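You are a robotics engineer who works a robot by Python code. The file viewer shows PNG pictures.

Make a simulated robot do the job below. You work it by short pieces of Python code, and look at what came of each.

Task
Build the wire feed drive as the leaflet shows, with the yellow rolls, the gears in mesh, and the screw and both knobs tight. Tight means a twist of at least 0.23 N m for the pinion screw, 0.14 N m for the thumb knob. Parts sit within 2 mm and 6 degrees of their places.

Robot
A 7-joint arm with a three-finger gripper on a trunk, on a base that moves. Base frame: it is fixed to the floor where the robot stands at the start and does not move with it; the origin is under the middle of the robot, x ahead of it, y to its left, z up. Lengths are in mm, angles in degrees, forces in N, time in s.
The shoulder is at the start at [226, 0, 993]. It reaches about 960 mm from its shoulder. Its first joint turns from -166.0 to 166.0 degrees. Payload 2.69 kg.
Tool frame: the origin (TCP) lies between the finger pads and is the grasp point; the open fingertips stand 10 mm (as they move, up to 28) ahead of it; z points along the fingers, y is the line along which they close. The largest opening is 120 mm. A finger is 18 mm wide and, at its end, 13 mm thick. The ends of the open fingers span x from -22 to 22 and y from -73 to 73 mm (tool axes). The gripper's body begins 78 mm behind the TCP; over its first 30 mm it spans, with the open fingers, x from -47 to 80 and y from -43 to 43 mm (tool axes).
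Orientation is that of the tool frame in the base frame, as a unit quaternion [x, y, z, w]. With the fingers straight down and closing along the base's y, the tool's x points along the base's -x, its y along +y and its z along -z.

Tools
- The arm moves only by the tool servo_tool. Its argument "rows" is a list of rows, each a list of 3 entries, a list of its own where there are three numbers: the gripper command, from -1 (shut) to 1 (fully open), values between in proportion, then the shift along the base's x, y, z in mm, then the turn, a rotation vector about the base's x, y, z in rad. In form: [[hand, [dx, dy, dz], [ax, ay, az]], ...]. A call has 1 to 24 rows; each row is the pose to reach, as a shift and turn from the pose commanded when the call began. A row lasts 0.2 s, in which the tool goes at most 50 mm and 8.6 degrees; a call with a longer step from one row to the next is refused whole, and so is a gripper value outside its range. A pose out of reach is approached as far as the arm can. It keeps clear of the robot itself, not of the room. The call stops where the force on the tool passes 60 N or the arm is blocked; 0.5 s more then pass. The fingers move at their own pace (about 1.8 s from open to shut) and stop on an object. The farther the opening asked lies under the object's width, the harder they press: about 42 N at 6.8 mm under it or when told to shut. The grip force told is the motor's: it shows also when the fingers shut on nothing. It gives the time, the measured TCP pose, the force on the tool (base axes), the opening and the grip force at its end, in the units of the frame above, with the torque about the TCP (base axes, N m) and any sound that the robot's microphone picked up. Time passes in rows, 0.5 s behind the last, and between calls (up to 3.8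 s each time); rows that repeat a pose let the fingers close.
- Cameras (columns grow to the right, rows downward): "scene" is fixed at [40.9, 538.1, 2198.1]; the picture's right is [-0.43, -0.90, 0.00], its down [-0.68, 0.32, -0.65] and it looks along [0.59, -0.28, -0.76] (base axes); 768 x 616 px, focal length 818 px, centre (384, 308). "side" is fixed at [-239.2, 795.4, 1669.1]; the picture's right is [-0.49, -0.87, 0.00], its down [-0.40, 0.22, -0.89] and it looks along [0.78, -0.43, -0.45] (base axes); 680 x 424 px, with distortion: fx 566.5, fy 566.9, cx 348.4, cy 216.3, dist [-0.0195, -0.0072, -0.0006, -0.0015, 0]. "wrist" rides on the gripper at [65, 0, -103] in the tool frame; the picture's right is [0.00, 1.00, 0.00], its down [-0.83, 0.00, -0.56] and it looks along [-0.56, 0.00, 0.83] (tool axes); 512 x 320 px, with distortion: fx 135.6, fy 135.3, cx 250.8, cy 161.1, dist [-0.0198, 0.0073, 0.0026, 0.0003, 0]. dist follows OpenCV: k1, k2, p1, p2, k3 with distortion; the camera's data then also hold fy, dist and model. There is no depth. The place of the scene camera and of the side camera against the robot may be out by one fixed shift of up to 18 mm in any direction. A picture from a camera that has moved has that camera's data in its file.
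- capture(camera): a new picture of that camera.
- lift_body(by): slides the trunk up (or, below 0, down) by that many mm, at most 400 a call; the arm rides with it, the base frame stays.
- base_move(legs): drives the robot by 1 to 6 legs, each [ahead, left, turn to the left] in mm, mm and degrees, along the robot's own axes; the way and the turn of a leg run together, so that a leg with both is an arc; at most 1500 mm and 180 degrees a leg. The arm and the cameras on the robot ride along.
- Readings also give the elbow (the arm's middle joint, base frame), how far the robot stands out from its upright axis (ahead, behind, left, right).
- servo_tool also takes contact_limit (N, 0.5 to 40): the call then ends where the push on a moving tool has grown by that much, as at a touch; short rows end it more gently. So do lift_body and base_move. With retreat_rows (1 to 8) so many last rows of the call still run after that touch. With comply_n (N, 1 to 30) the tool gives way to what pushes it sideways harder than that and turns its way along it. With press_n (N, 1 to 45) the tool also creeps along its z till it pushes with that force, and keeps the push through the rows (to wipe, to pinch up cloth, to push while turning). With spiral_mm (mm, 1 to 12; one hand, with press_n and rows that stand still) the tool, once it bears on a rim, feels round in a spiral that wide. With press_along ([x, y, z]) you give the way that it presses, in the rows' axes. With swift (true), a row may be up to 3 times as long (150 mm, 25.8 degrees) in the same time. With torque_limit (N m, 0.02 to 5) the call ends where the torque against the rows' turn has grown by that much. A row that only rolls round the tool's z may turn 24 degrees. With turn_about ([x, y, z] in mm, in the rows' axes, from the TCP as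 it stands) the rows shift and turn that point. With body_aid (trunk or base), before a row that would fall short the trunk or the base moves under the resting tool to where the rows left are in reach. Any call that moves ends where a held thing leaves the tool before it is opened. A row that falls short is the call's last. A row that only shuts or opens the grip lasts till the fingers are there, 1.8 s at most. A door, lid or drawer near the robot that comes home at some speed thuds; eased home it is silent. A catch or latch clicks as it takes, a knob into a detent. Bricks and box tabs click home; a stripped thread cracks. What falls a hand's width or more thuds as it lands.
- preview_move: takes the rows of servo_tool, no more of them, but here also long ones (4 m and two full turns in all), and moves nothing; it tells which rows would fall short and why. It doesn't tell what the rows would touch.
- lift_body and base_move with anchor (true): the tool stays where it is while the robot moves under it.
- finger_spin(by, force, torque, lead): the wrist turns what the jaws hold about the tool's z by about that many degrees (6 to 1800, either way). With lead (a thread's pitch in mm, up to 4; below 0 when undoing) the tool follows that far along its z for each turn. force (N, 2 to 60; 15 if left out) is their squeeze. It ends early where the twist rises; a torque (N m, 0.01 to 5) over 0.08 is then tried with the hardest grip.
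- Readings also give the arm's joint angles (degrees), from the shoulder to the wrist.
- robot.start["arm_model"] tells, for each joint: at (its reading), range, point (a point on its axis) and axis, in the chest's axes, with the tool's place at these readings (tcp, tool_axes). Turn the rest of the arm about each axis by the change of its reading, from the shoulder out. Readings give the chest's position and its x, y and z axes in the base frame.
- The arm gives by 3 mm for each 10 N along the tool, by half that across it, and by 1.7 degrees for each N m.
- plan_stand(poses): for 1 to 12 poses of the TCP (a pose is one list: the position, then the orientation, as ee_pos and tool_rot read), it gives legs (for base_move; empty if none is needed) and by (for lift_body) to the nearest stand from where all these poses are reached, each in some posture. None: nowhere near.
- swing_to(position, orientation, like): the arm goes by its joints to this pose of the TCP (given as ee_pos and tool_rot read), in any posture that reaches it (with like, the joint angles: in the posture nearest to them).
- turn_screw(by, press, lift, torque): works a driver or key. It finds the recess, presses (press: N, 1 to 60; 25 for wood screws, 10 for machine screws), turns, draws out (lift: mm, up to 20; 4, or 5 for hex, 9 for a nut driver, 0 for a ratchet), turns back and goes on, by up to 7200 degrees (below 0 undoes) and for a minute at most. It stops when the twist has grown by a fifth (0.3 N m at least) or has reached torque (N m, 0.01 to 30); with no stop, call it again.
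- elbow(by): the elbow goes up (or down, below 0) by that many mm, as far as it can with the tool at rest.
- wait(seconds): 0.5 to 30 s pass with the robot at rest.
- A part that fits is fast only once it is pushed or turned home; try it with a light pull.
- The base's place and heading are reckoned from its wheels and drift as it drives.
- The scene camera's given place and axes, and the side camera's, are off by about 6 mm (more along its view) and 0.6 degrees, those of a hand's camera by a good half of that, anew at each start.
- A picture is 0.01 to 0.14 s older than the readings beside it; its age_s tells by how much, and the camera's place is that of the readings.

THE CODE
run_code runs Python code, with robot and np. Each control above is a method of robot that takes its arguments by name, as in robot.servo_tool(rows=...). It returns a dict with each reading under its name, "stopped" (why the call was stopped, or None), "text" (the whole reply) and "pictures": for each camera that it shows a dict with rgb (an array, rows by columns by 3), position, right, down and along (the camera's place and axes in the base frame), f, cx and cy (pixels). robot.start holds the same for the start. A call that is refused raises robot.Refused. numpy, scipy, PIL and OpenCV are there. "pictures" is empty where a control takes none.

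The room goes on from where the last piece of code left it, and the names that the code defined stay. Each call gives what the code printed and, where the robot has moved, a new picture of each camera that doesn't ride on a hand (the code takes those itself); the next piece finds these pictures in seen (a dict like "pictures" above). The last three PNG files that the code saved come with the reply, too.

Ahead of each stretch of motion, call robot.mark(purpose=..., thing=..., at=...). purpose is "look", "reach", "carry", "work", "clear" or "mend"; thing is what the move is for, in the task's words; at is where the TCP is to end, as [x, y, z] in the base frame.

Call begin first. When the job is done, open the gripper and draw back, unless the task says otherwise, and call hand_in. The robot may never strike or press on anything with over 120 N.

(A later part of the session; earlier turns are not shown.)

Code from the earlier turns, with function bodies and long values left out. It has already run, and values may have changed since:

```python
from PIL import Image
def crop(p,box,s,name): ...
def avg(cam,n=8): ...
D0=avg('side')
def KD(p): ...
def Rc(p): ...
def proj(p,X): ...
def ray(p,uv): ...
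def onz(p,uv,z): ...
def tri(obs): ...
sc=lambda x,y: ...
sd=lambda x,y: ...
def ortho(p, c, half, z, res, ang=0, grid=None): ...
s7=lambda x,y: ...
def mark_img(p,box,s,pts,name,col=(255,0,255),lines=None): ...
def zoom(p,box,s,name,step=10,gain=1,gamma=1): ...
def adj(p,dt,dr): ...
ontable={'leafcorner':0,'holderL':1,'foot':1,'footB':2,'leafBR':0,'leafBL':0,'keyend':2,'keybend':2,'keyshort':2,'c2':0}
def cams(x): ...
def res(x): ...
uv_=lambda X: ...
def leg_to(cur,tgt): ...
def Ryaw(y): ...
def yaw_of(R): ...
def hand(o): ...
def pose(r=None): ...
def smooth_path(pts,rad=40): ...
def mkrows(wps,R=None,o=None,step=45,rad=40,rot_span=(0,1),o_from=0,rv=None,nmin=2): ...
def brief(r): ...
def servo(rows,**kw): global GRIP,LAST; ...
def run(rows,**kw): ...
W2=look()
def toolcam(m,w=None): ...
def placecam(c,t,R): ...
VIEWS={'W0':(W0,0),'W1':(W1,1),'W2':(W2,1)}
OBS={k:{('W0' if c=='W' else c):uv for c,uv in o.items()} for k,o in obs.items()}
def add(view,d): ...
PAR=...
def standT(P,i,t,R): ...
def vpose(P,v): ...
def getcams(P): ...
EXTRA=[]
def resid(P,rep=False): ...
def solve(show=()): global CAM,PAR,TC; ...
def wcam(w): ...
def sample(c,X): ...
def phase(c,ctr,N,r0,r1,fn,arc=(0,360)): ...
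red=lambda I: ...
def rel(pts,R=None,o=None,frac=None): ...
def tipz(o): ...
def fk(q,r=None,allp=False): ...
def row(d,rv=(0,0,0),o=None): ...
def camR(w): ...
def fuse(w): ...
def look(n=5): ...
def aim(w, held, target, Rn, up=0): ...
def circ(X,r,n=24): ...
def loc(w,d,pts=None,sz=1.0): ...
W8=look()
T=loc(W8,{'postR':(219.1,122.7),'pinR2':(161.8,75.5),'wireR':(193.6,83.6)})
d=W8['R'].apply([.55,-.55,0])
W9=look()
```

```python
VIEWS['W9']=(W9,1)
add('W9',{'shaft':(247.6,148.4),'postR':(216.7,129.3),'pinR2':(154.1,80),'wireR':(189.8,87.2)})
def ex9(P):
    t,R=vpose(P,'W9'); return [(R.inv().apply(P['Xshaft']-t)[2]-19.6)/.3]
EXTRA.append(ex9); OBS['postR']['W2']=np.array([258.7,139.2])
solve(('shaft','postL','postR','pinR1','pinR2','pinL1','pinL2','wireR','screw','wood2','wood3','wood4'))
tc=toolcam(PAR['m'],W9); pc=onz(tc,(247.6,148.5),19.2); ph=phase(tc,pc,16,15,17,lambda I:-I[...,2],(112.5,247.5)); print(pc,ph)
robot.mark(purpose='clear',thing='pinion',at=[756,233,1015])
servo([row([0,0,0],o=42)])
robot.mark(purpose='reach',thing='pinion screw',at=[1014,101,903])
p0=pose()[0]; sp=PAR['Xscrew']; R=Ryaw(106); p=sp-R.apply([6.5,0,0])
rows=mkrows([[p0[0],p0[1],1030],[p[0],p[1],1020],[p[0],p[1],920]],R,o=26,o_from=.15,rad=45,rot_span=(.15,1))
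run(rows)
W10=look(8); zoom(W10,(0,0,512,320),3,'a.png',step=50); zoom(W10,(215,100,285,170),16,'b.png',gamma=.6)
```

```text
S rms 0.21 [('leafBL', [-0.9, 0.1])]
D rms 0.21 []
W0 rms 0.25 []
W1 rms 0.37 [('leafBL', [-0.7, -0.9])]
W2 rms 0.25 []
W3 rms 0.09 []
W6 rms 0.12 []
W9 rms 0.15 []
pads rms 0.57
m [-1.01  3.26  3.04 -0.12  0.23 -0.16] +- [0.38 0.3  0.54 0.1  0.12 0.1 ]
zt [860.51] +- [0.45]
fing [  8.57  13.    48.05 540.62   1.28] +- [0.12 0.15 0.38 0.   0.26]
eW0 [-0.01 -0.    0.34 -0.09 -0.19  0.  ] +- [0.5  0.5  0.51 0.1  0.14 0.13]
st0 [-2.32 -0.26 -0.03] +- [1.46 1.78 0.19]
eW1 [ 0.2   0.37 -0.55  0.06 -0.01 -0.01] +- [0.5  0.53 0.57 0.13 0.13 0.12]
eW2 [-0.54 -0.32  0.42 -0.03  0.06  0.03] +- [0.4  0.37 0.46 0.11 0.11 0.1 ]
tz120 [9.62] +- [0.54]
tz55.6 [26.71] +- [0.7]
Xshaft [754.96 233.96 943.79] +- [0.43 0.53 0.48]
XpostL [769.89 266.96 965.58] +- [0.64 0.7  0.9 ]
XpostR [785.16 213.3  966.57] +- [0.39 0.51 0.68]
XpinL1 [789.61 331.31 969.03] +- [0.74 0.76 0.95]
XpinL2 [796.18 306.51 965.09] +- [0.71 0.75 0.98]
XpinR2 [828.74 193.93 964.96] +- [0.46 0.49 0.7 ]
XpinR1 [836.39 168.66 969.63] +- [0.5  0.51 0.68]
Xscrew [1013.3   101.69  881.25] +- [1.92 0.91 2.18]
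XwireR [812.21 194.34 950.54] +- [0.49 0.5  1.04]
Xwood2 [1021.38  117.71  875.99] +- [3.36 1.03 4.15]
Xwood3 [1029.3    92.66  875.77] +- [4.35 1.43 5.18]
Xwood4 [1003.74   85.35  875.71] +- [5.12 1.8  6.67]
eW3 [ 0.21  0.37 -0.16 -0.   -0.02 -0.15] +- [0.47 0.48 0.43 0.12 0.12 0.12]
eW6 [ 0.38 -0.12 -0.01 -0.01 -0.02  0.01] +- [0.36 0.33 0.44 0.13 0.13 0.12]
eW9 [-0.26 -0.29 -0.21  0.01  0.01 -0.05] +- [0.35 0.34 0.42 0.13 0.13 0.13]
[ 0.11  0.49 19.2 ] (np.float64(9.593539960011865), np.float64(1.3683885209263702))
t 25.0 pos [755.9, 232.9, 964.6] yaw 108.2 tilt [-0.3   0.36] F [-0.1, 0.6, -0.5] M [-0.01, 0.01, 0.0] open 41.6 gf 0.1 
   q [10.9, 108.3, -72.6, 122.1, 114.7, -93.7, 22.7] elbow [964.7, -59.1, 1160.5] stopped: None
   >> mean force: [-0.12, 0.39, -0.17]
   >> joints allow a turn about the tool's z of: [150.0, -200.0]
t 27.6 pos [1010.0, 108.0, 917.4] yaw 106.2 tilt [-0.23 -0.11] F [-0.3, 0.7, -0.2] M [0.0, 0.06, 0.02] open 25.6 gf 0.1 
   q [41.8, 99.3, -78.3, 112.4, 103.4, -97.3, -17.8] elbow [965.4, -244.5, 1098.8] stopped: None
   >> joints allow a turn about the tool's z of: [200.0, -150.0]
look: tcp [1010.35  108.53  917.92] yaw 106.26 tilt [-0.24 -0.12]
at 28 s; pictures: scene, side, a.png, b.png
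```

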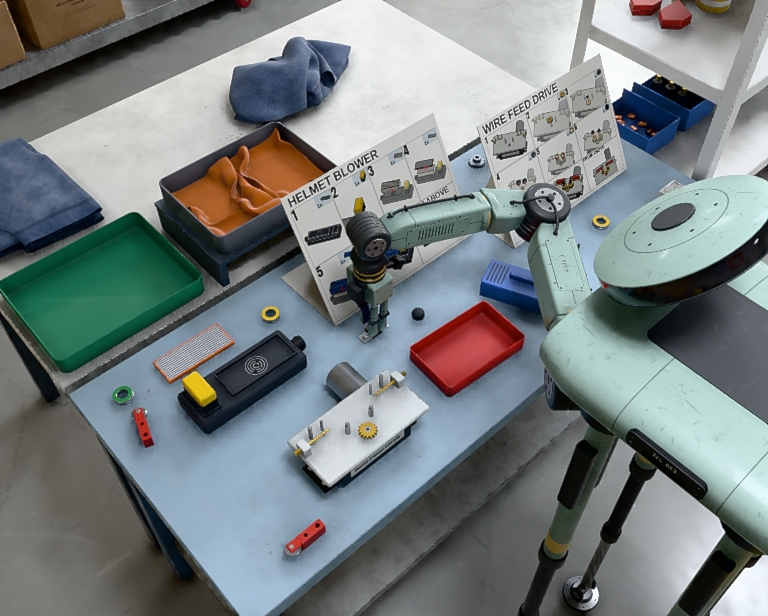

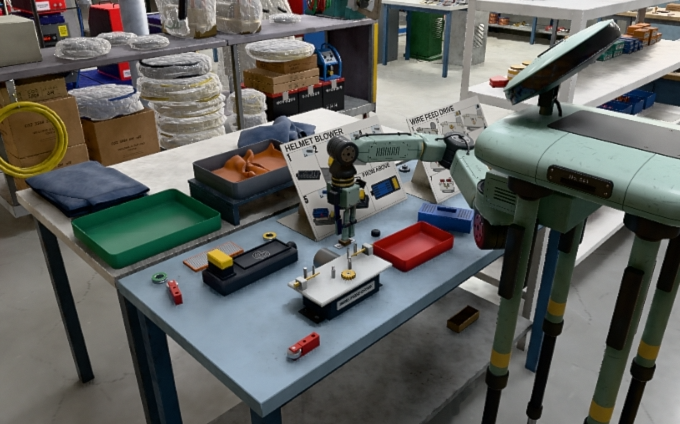

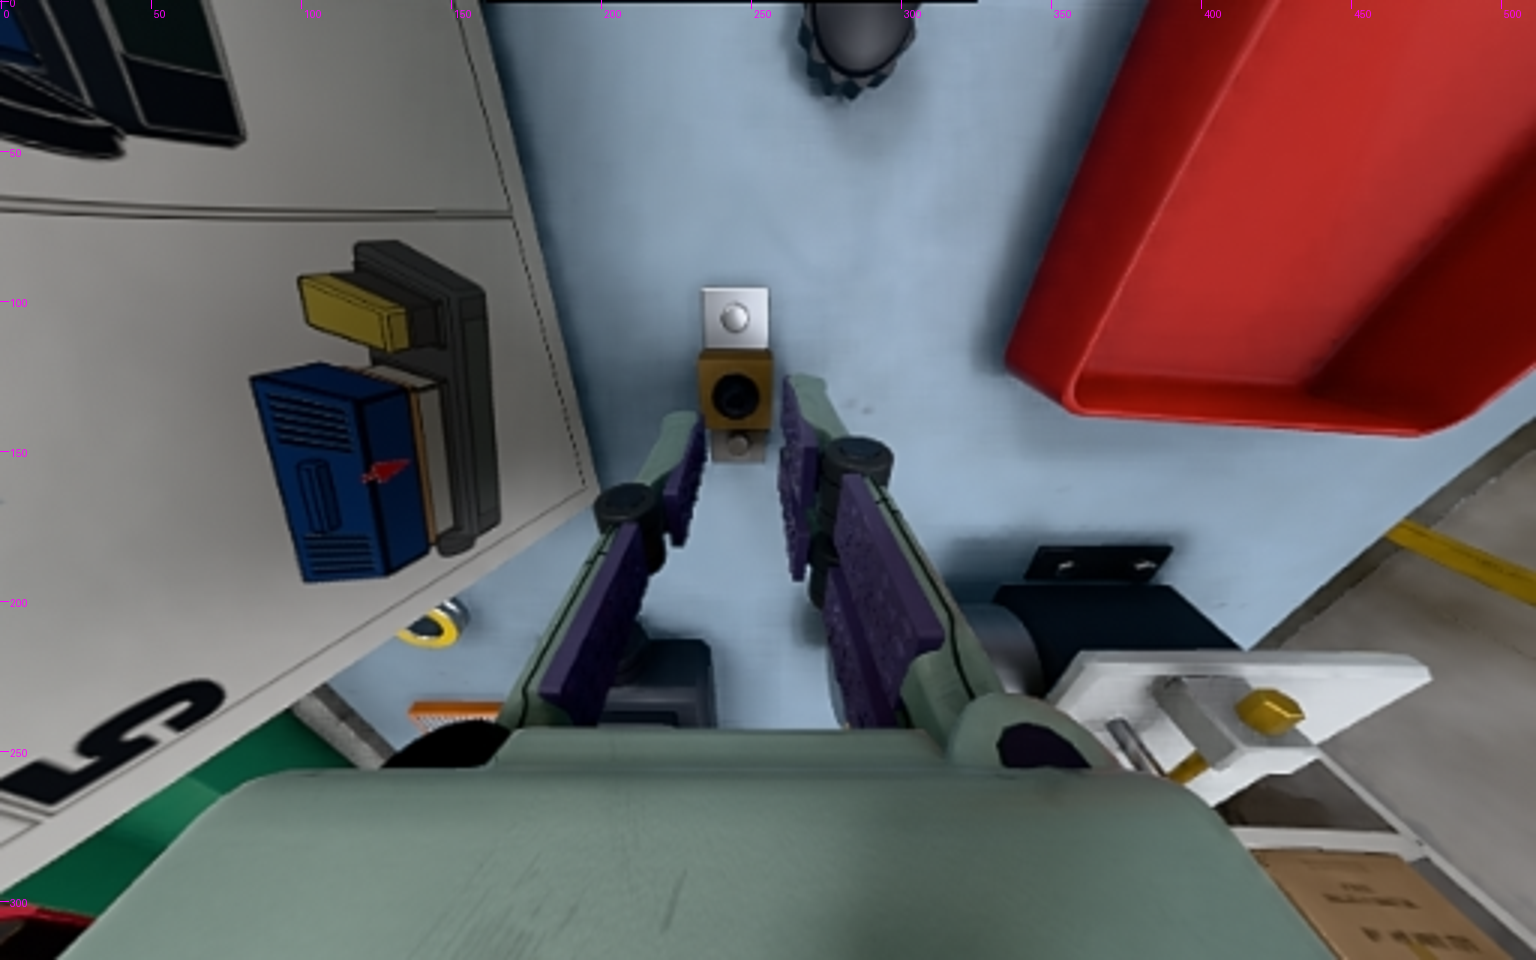

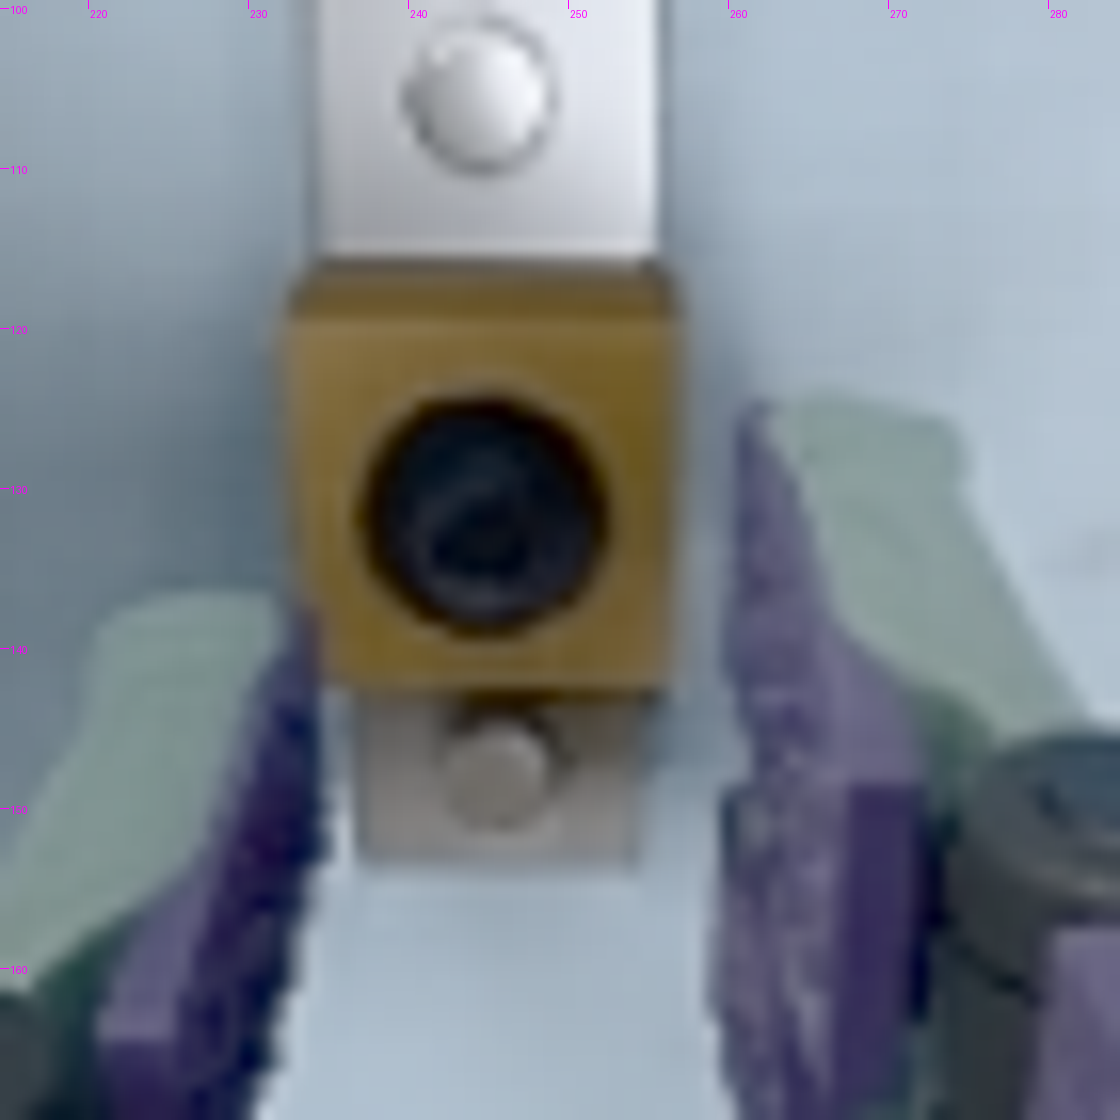

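```python
S10=avg('scene',6)
W10['rgb']=avg('wrist',24)['rgb']
VIEWS['W10']=(W10,1)
add('W10',{'screw':(244.6,133.6),'wood3':(232.2,119.3),'wood4':(257.3,119.3),'wood2':(234,142.6),'wood1':(256.4,142.6),'holderL':(254.4,153.5),'leafcorner':(200.3,164.3),'washer':(244.75,131.7),'tab1':(233.6,95),'tab2':(255.6,95.3)})
add('W2',{'wood1':(119,54),'washer':(103.6,46),'tab1':(82.6,18.8),'tab2':(95.5,12.2)})
ontable.update(tab1=1.5,tab2=1.5)
EXTRA.append(lambda P:[(P['Xwood%d'%i][2]-P['Xwood1'][2])/.2 for i in (2,3,4)]+list((P['Xscrew']-P['Xwasher'])[:2]/.2))
solve(('screw','washer','wood1','wood2','wood3','wood4'))
t,R=vpose(PAR,'W10'); print([R.inv().apply(PAR['X'+k]-t) for k in('screw','washer','wood1')])
im=Image.new('RGB',(1500,750)); im.paste(zoom(W10,(233,120,258,145),30,None,step=2,gain=6,gamma=.7),(0,0)); im.paste(zoom(W2,(91,33,116,58),30,None,step=2,gain=4,gamma=.7),(750,0)); im.save('a.png')
c=dict(CAM['W10']); c['rgb']=255*(np.clip(W10['rgb']*6,0,255)/255)**.7
im=Image.new('RGB',(1440,720)); im.paste(ortho(c,PAR['Xscrew'],12,PAR['Xscrew'][2],1/30,ang=1e-6,grid=2),(0,0)); im.paste(ortho(c,PAR['Xwasher'],12,PAR['Xwasher'][2],1/30,ang=1e-6,grid=2),(720,0)); im.save('b.png')
zoom(D0,(330,228,360,254),35,'c.png',step=2,gamma=.6)
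```

```text
S rms 0.22 [('leafBL', [-0.9, 0.1])]
D rms 0.21 []
W0 rms 0.26 []
W1 rms 0.37 [('leafBL', [-0.7, -0.9])]
W2 rms 0.24 []
W3 rms 0.09 []
W6 rms 0.12 []
W9 rms 0.16 []
W10 rms 0.20 []
pads rms 0.57
m [-1.07  3.26  3.12 -0.12  0.25 -0.15] +- [0.38 0.29 0.52 0.1  0.11 0.1 ]
zt [860.58] +- [0.45]
fing [  8.56  12.99  48.03 554.47   1.25] +- [0.12 0.15 0.37 0.   0.26]
eW0 [-0.01 -0.    0.36 -0.1  -0.21  0.  ] +- [0.5  0.5  0.52 0.1  0.14 0.13]
st0 [-2.32 -0.07 -0.02] +- [1.44 1.78 0.19]
eW1 [ 0.25  0.43 -0.53  0.08 -0.03 -0.01] +- [0.5  0.54 0.57 0.13 0.13 0.12]
eW2 [-0.57 -0.27  0.52 -0.05  0.08  0.04] +- [0.39 0.36 0.47 0.11 0.11 0.09]
tz120 [9.67] +- [0.52]
tz55.6 [26.74] +- [0.68]
Xscrew [1015.31  101.19  878.96] +- [0.52 0.57 0.78]
Xwood2 [1023.88  117.62  873.08] +- [0.6  0.63 0.7 ]
Xwood3 [1031.68   91.99  873.01] +- [0.58 0.6  0.7 ]
Xwood4 [1005.92   84.6   872.99] +- [0.55 0.59 0.69]
eW3 [ 0.19  0.38 -0.14 -0.   -0.01 -0.14] +- [0.45 0.47 0.43 0.12 0.12 0.12]
eW6 [ 0.37 -0.09 -0.01 -0.01 -0.02  0.02] +- [0.36 0.33 0.44 0.13 0.13 0.12]
eW9 [-0.27 -0.26 -0.22  0.01  0.01 -0.05] +- [0.34 0.33 0.42 0.13 0.13 0.13]
eW10 [ 0.01 -0.16 -0.18 -0.01 -0.01 -0.03] +- [0.43 0.41 0.47 0.13 0.13 0.13]
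Xwood1 [998.9  110.32 873.04] +- [0.58 0.63 0.68]
Xwasher [1015.34  101.12  874.7 ] +- [0.53 0.57 0.85]
[array([ 8.23, -2.92, 38.78]), array([ 8.3 , -2.95, 43.05]), array([-5.13, 10.26, 44.74])]
at 28 s; pictures: a.png, b.png, c.png
```

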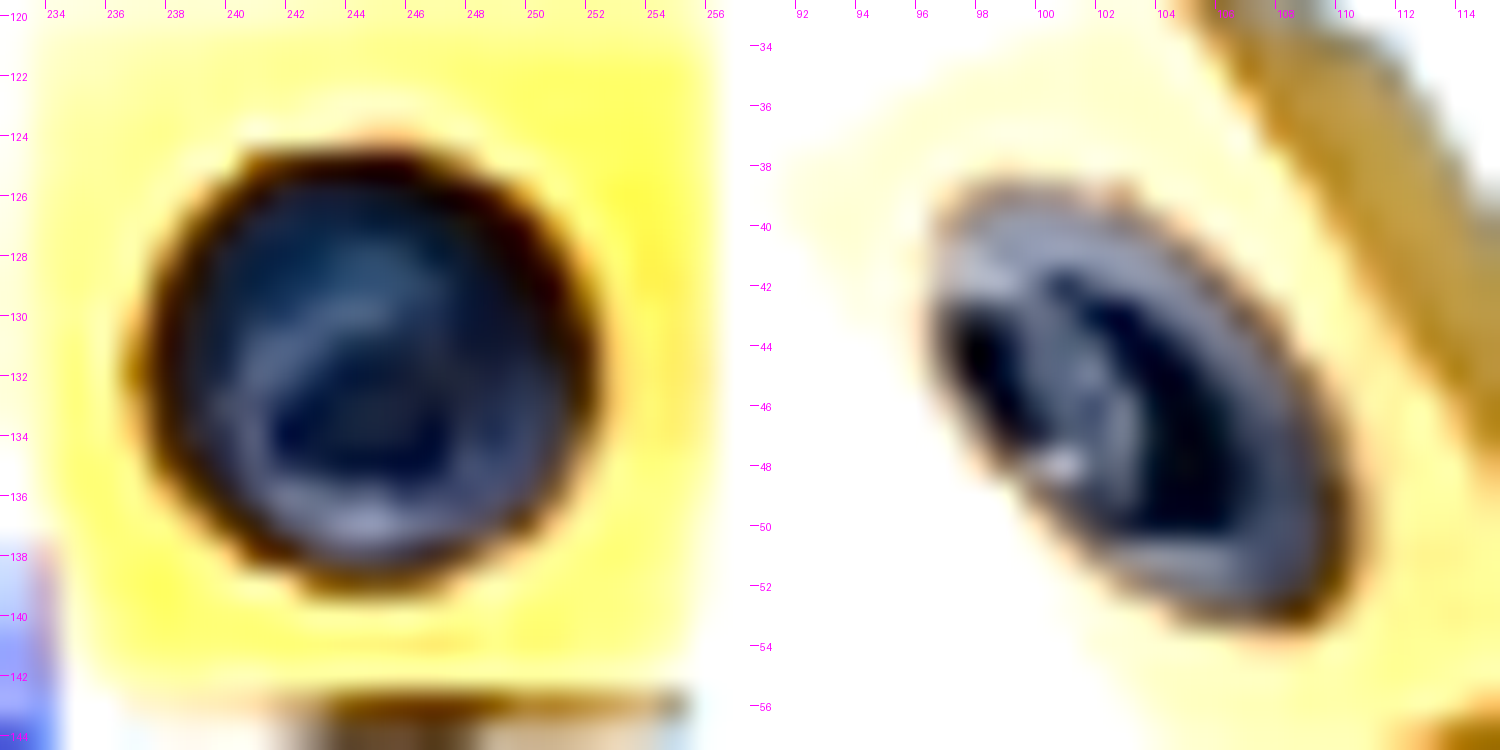

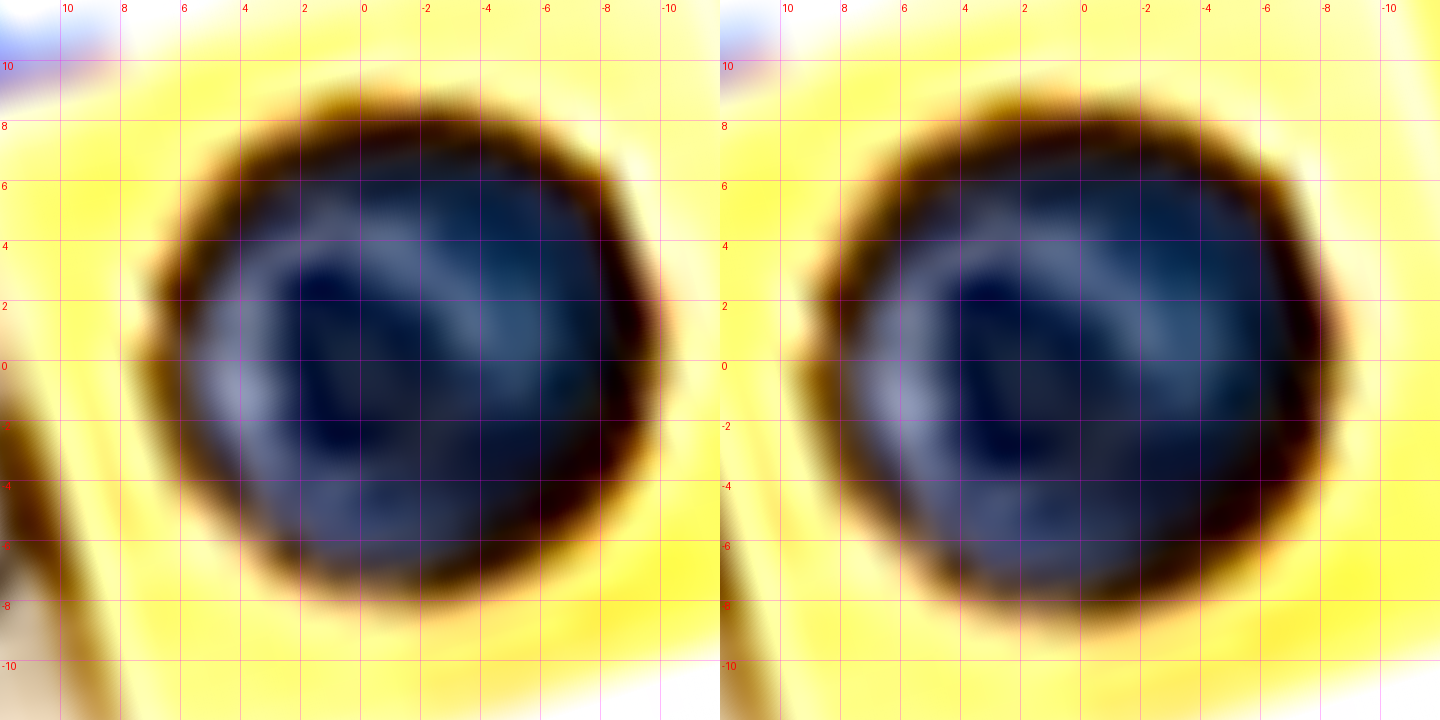

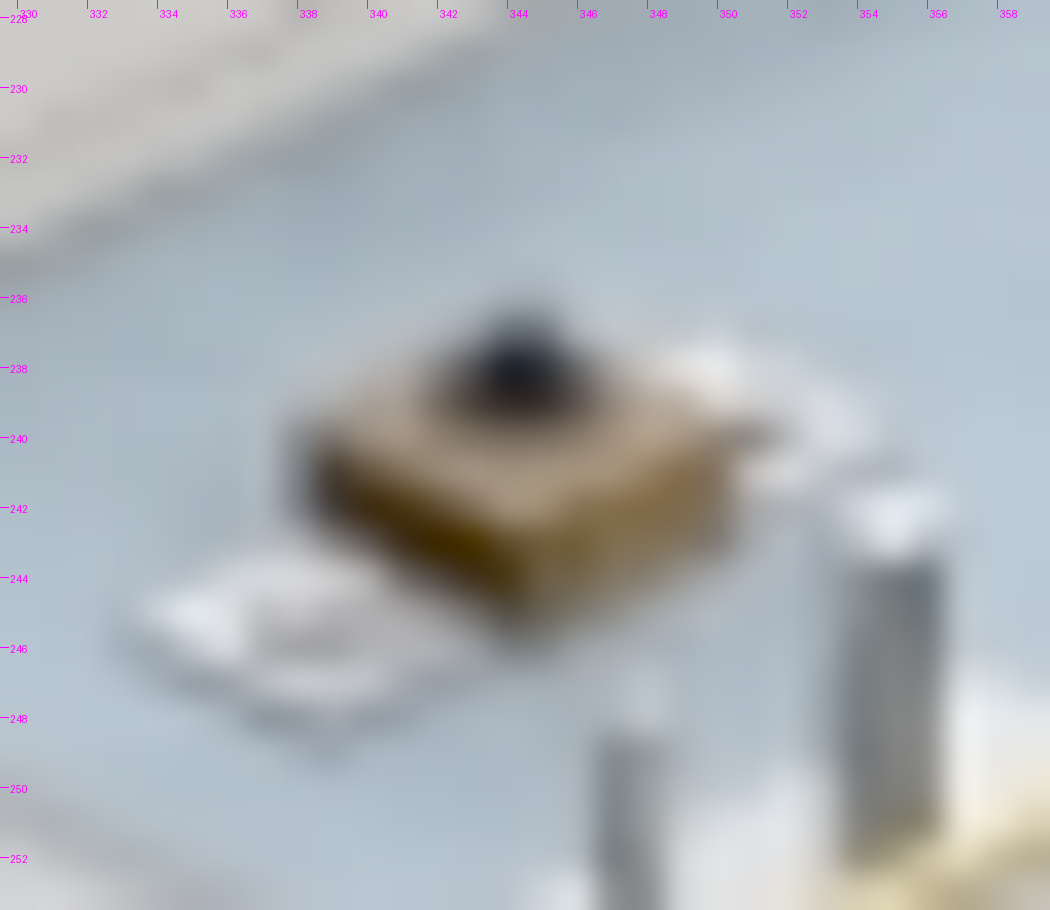

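```python
robot.mark(purpose='reach',thing='pinion screw',at=[1016.5,101.5,902.5])
d=W10['R'].apply([8.3,-2.95,43.05])-W10['R'].apply([0,1.2,36]); print(d)
r=servo([row(d*[.8,.8,.4],o=14),row(d,o=14)])
W11=look(8); zoom(W11,(215,105,285,175),16,'b.png',gamma=.6,step=5)
```

```text
[ 6.28 -6.82 -7.06]
t 28.4 pos [1016.8, 102.0, 912.0] yaw 106.2 tilt [-0.23 -0.11] F [-0.4, -0.6, 0.1] M [-0.01, -0.01, -0.04] open 13.6 gf 0.1 
   q [42.7, 98.5, -78.8, 112.3, 102.4, -97.2, -19.1] elbow [965.5, -251.9, 1095.4] stopped: None
   >> joints allow a turn about the tool's z of: [200.0, -150.0]
look: tcp [1016.73  102.15  911.61] yaw 106.22 tilt [-0.23 -0.05]
at 28 s; pictures: scene, side, b.png
```

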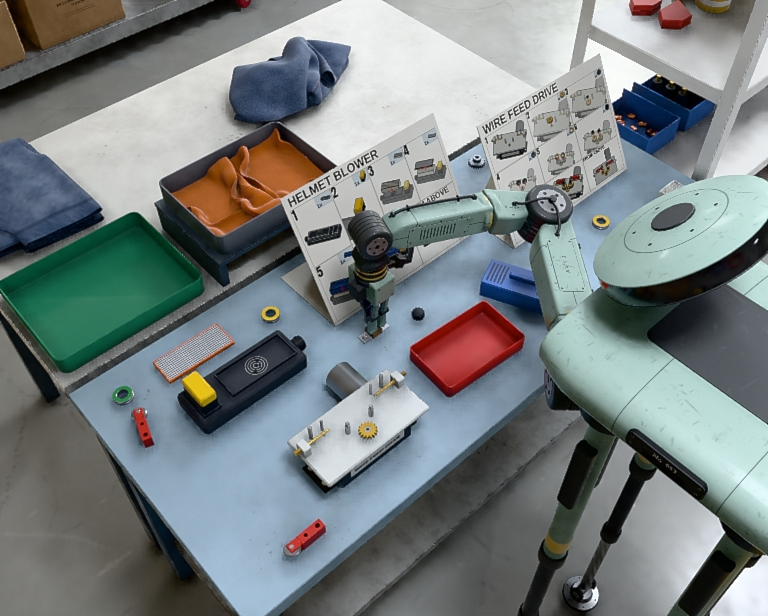

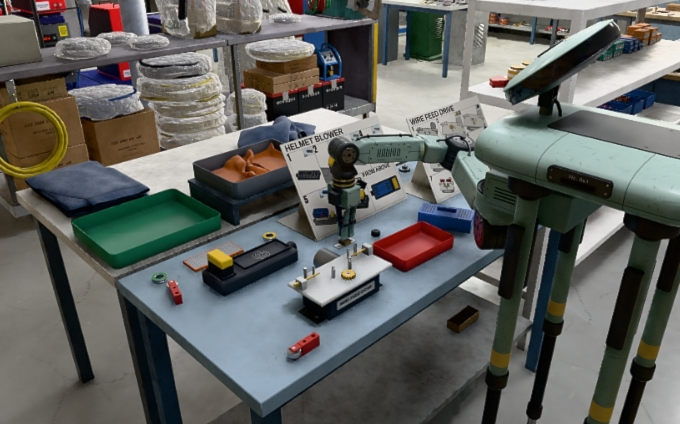

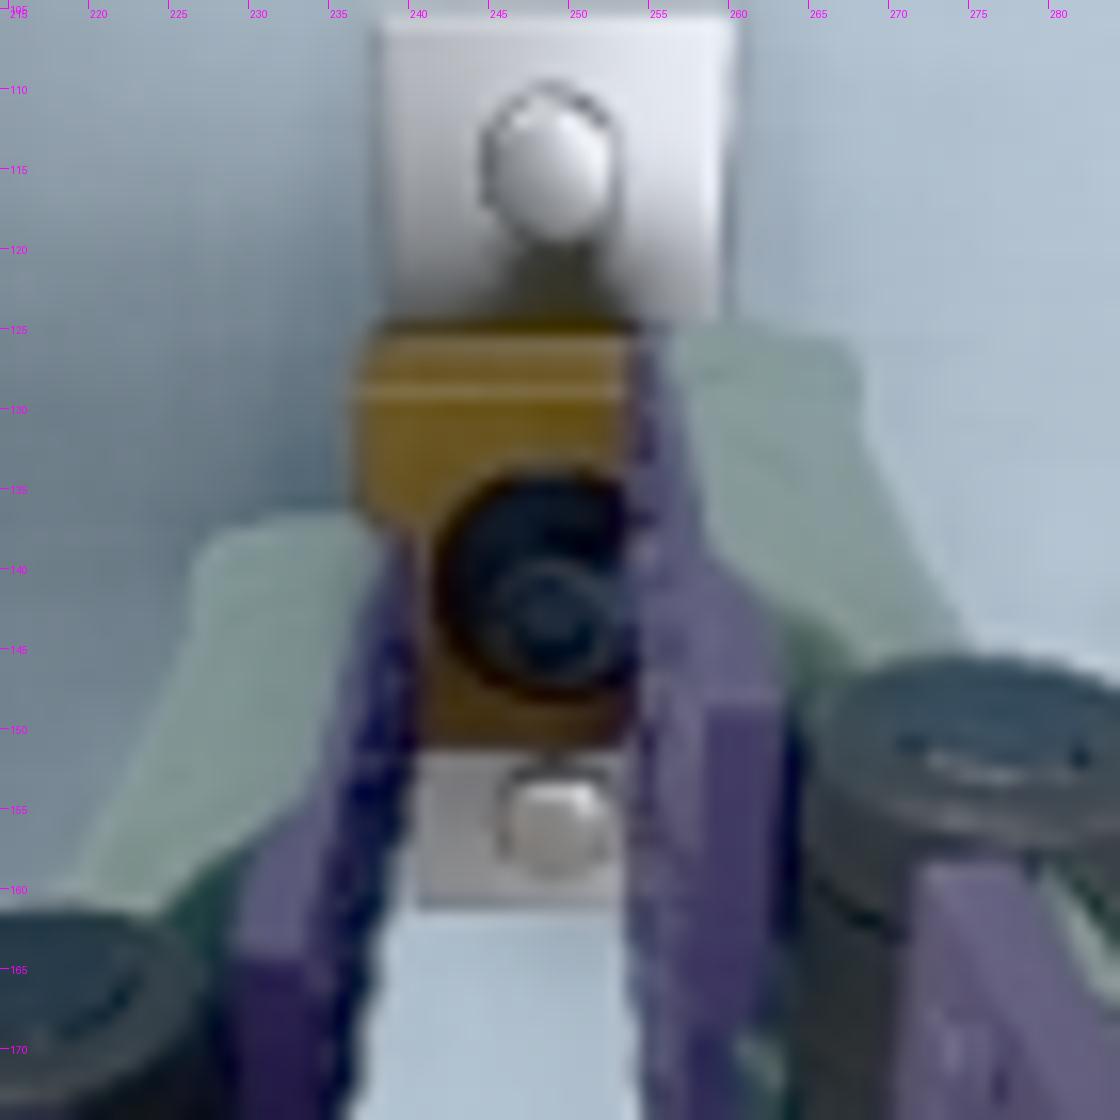

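```python
W11['rgb']=avg('wrist',24)['rgb']
zw=W11['tcp'][2]-874.6
print(onz(TC,(249.1,141.2),zw),onz(TC,(249,143.1),zw-5),onz(TC,(249,143.1),zw-6))
T=loc(W11,{'wood3':(236.7,128.8),'tab1':(238.2,105.3),'tab2':(260.3,105.6),'washer':(249.1,141.2)}); print(T(PAR['Xwasher']))
c=toolcam(PAR['m'],W11); c['rgb']=255*(np.clip(W11['rgb'].mean(2,keepdims=True).repeat(3,2)*8,0,255)/255)**.8
ortho(c,onz(TC,(249,143.1),zw-5.5),10,zw-5.5,1/40,ang=1e-6,grid=1).save('a.png')
c=CAM['W1']; a,b=PAR['Xkeyend'],PAR['Xkeybend']; print(a,b,PAR['Xkeyshort'])
ortho(c,(a+b)/2,(60,45),863,1/8,ang=np.degrees(np.arctan2(*(a-b)[1::-1])),grid=5).save('b.png')
```

```text
[-0.22  1.84 37.01] [-0.12  1.77 32.01] [ 0.36  1.78 31.01]
loc [ 0.76 -1.11  0.95 -0.   -0.01  0.02] res [ 0.15  0.43 -0.09 -0.13 -0.12 -0.31  0.06  0.04]
[-0.67  1.9  37.88]
[1042.84 -439.69  862.8 ] [ 975.94 -376.43  862.71] [ 952.97 -398.86  862.08]
at 28 s; pictures: a.png, b.png
```

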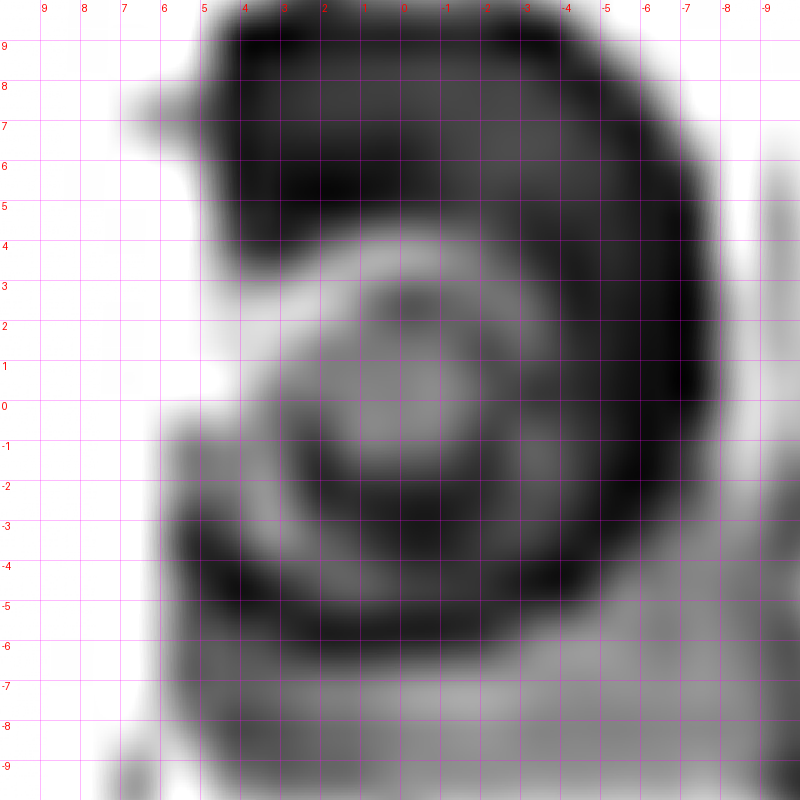

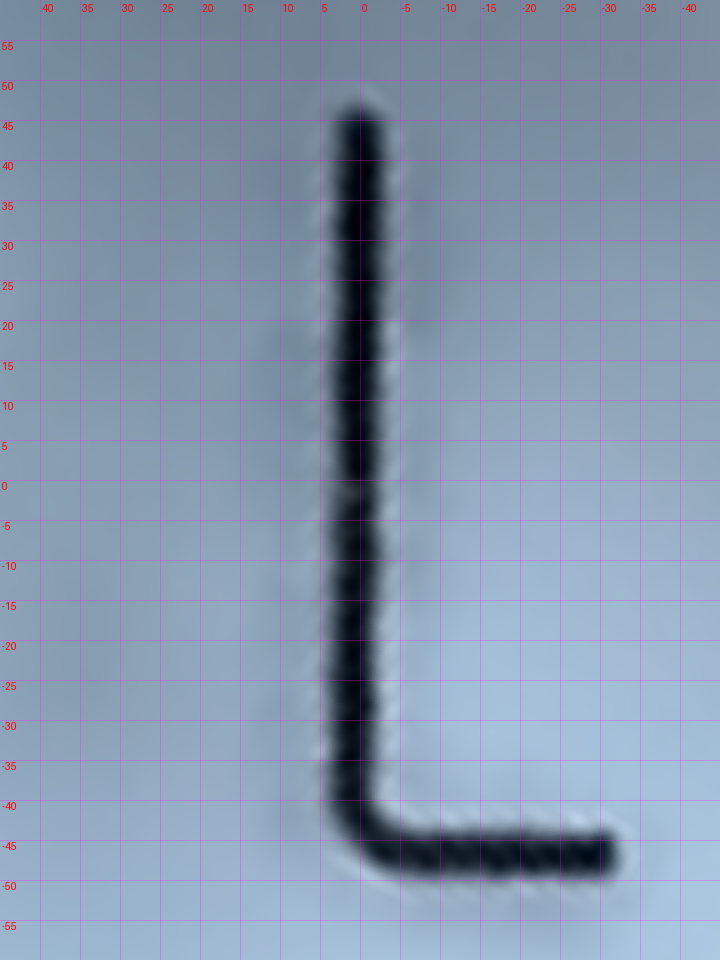

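```python
d=W11['R'].apply([-.35,.4,0]); d[2]=0
r=servo([row(d+[0,0,-z]) for z in (4,7,8.3,9.1,9.9,10.7,11.5,12.3,13.1)],contact_limit=2.5)
W12=look()
if r['stopped'] and r['ee_pos'][2]<904.5:
    r=servo([row([0,0,.3],o=4.5),row([0,0,.3],o=4.5),row([0,0,.3],o=4.5)])
W13=look(8); zoom(W12,(215,105,285,175),12,'a.png',gamma=.6,step=5);zoom(W13,(215,105,285,175),12,'b.png',gamma=.6,step=5)
```

```text
t 30.4 pos [1017.0, 101.7, 903.6] yaw 106.2 tilt [-0.23 -0.11] F [0.3, -0.7, 1.0] M [-0.01, -0.01, 0.01] open 13.6 gf 0.0 
   q [42.7, 97.8, -79.5, 112.6, 101.4, -96.7, -18.9] elbow [965.4, -249.2, 1089.7] stopped: stopped in row 7: the force on the tool changed by as much as was asked; the commanded pose now lies on the row's line, as far along as the tool got
   >> joints allow a turn about the tool's z of: [200.0, -150.0]
   >> stopped in row 7: the force on the tool changed by as much as was asked; the commanded pose now lies on the row's line, as far along as the tool got
look: tcp [1017.3   102.61  903.37] yaw 106.31 tilt [-0.1  -0.08]
t 31.5 pos [1017.1, 102.6, 903.8] yaw 105.7 tilt [-0.14 -0.18] F [0.7, -0.2, 1.9] M [-0.04, -0.01, -0.01] open 5.9 gf 29.6 
   q [42.7, 97.8, -79.5, 112.6, 101.5, -96.7, -18.4] elbow [965.6, -250.9, 1090.1] stopped: None
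   >> mean force: [0.2, -0.27, 0.5]
   >> joints allow a turn about the tool's z of: [200.0, -150.0]
look: tcp [1017.56  102.99  903.71] yaw 105.76 tilt [-0.03 -0.08]
at 32 s; pictures: scene, side, a.png, b.png
```

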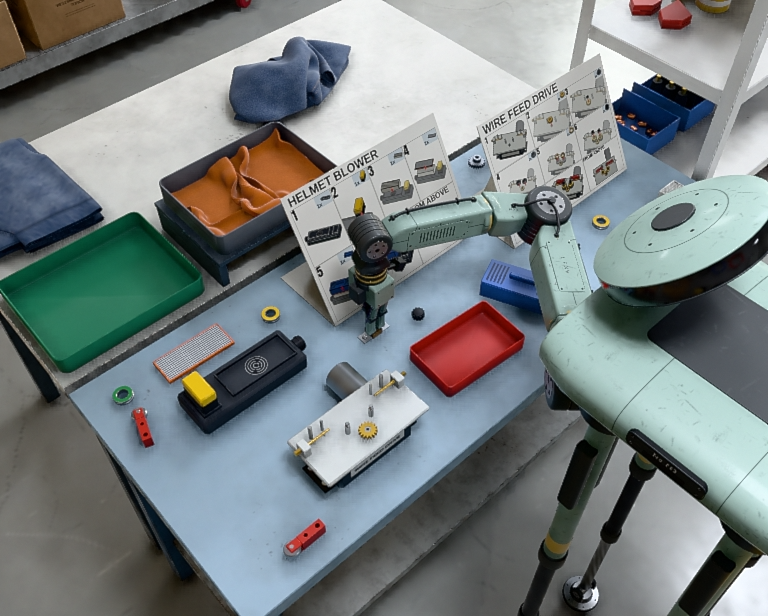

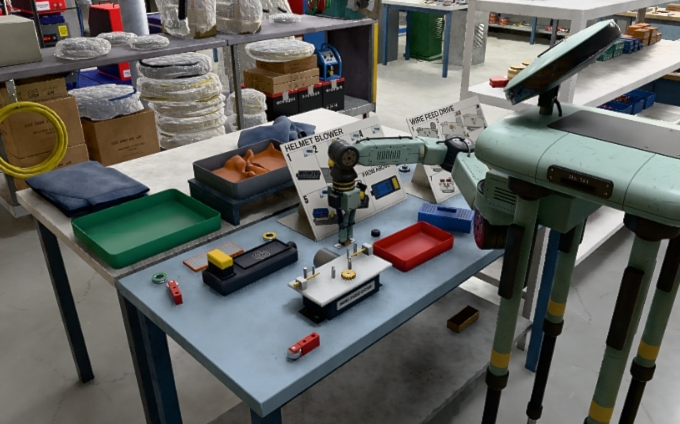

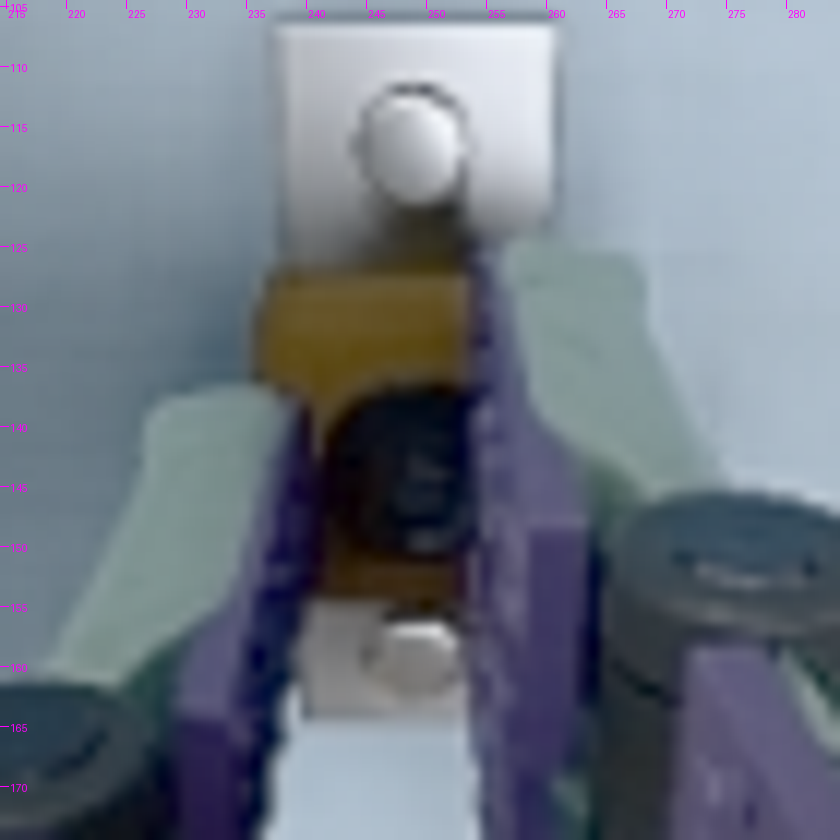

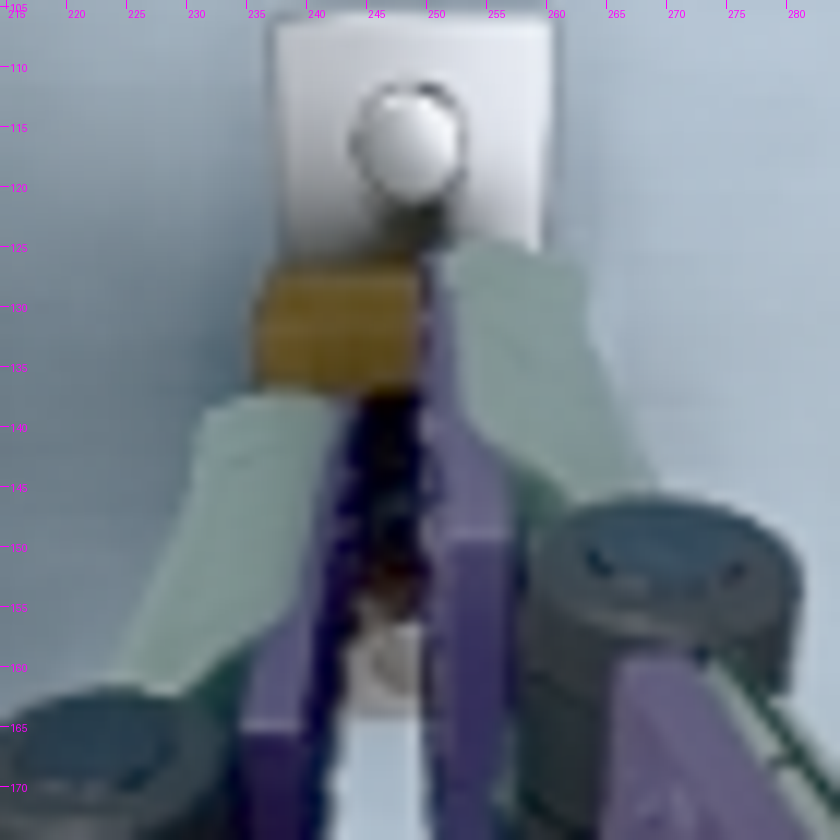

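```python
T=loc(W13,{'tab1':(237.3,105.9),'tab2':(260.5,105.6),'wood3':(235.5,131.3)}); print(T(PAR['Xwasher']))
robot.mark(purpose='carry',thing='pinion screw',at=[754,234,984])
r=servo([row([0,0,z]) for z in (3,8,14,20)],contact_limit=8)
if not r['stopped']:
    p0=pose()[0]; R=Ryaw(286); p=PAR['Xshaft']-R.apply([19,1.6,0]); p[2]=1008
    rows=mkrows([[p0[0],p0[1],1030],[p[0]+12,p[1]-6,1025],p],rv=np.radians([0,0,286-105.8]),rad=60,rot_span=(.08,1))
    print(len(rows)); run(rows)
W14=look(8); zoom(W14,(0,0,512,320),3,'a.png',step=50); zoom(W14,(205,30,345,175),8,'b.png',gamma=.8)
D14=avg('side',6); zoom(D14,(325,235,380,290),18,'c.png',gamma=.7,step=5)
```

```text
loc [-0.63 -0.77 -0.26  0.   -0.01  0.01] res [-0.28 -0.12 -0.06  0.12  0.35 -0.01]
[ 0.6   1.81 28.76]
t 32.9 pos [1016.6, 101.4, 922.7] yaw 105.8 tilt [-0.14 -0.18] F [0.4, 0.2, -0.3] M [0.01, 0.0, 0.02] open 5.2 gf 29.4 
   q [42.5, 98.9, -77.4, 111.6, 103.2, -98.4, -18.6] elbow [964.4, -250.5, 1097.9] stopped: None
   >> joints allow a turn about the tool's z of: [200.0, -150.0]
25
t 38.2 pos [763.0, 213.8, 1013.9] yaw -77.8 tilt [-0.09  0.07] F [-0.1, -0.7, 0.7] M [0.0, -0.01, 0.01] open 5.2 gf 29.6 
   q [11.7, 106.2, -63.6, 120.2, 118.0, -103.1, -150.4] elbow [970.9, -65.4, 1149.3] stopped: None
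   >> joints allow a turn about the tool's z of: [330.0, -20.0]
t 38.8 pos [758.0, 217.2, 1008.1] yaw -73.9 tilt [0. 0.] F [0.1, 0.3, -0.3] M [-0.01, 0.01, 0.0] open 5.2 gf 29.4 
   q [10.6, 105.2, -63.9, 120.7, 117.1, -103.3, -153.3] elbow [971.8, -58.1, 1144.5] stopped: None
   >> joints allow a turn about the tool's z of: [330.0, -20.0]
look: tcp [ 758.1   216.87 1008.33] yaw -73.79 tilt [-0.11 -0.09]
at 39 s; pictures: scene, side, a.png, b.png, c.png
```

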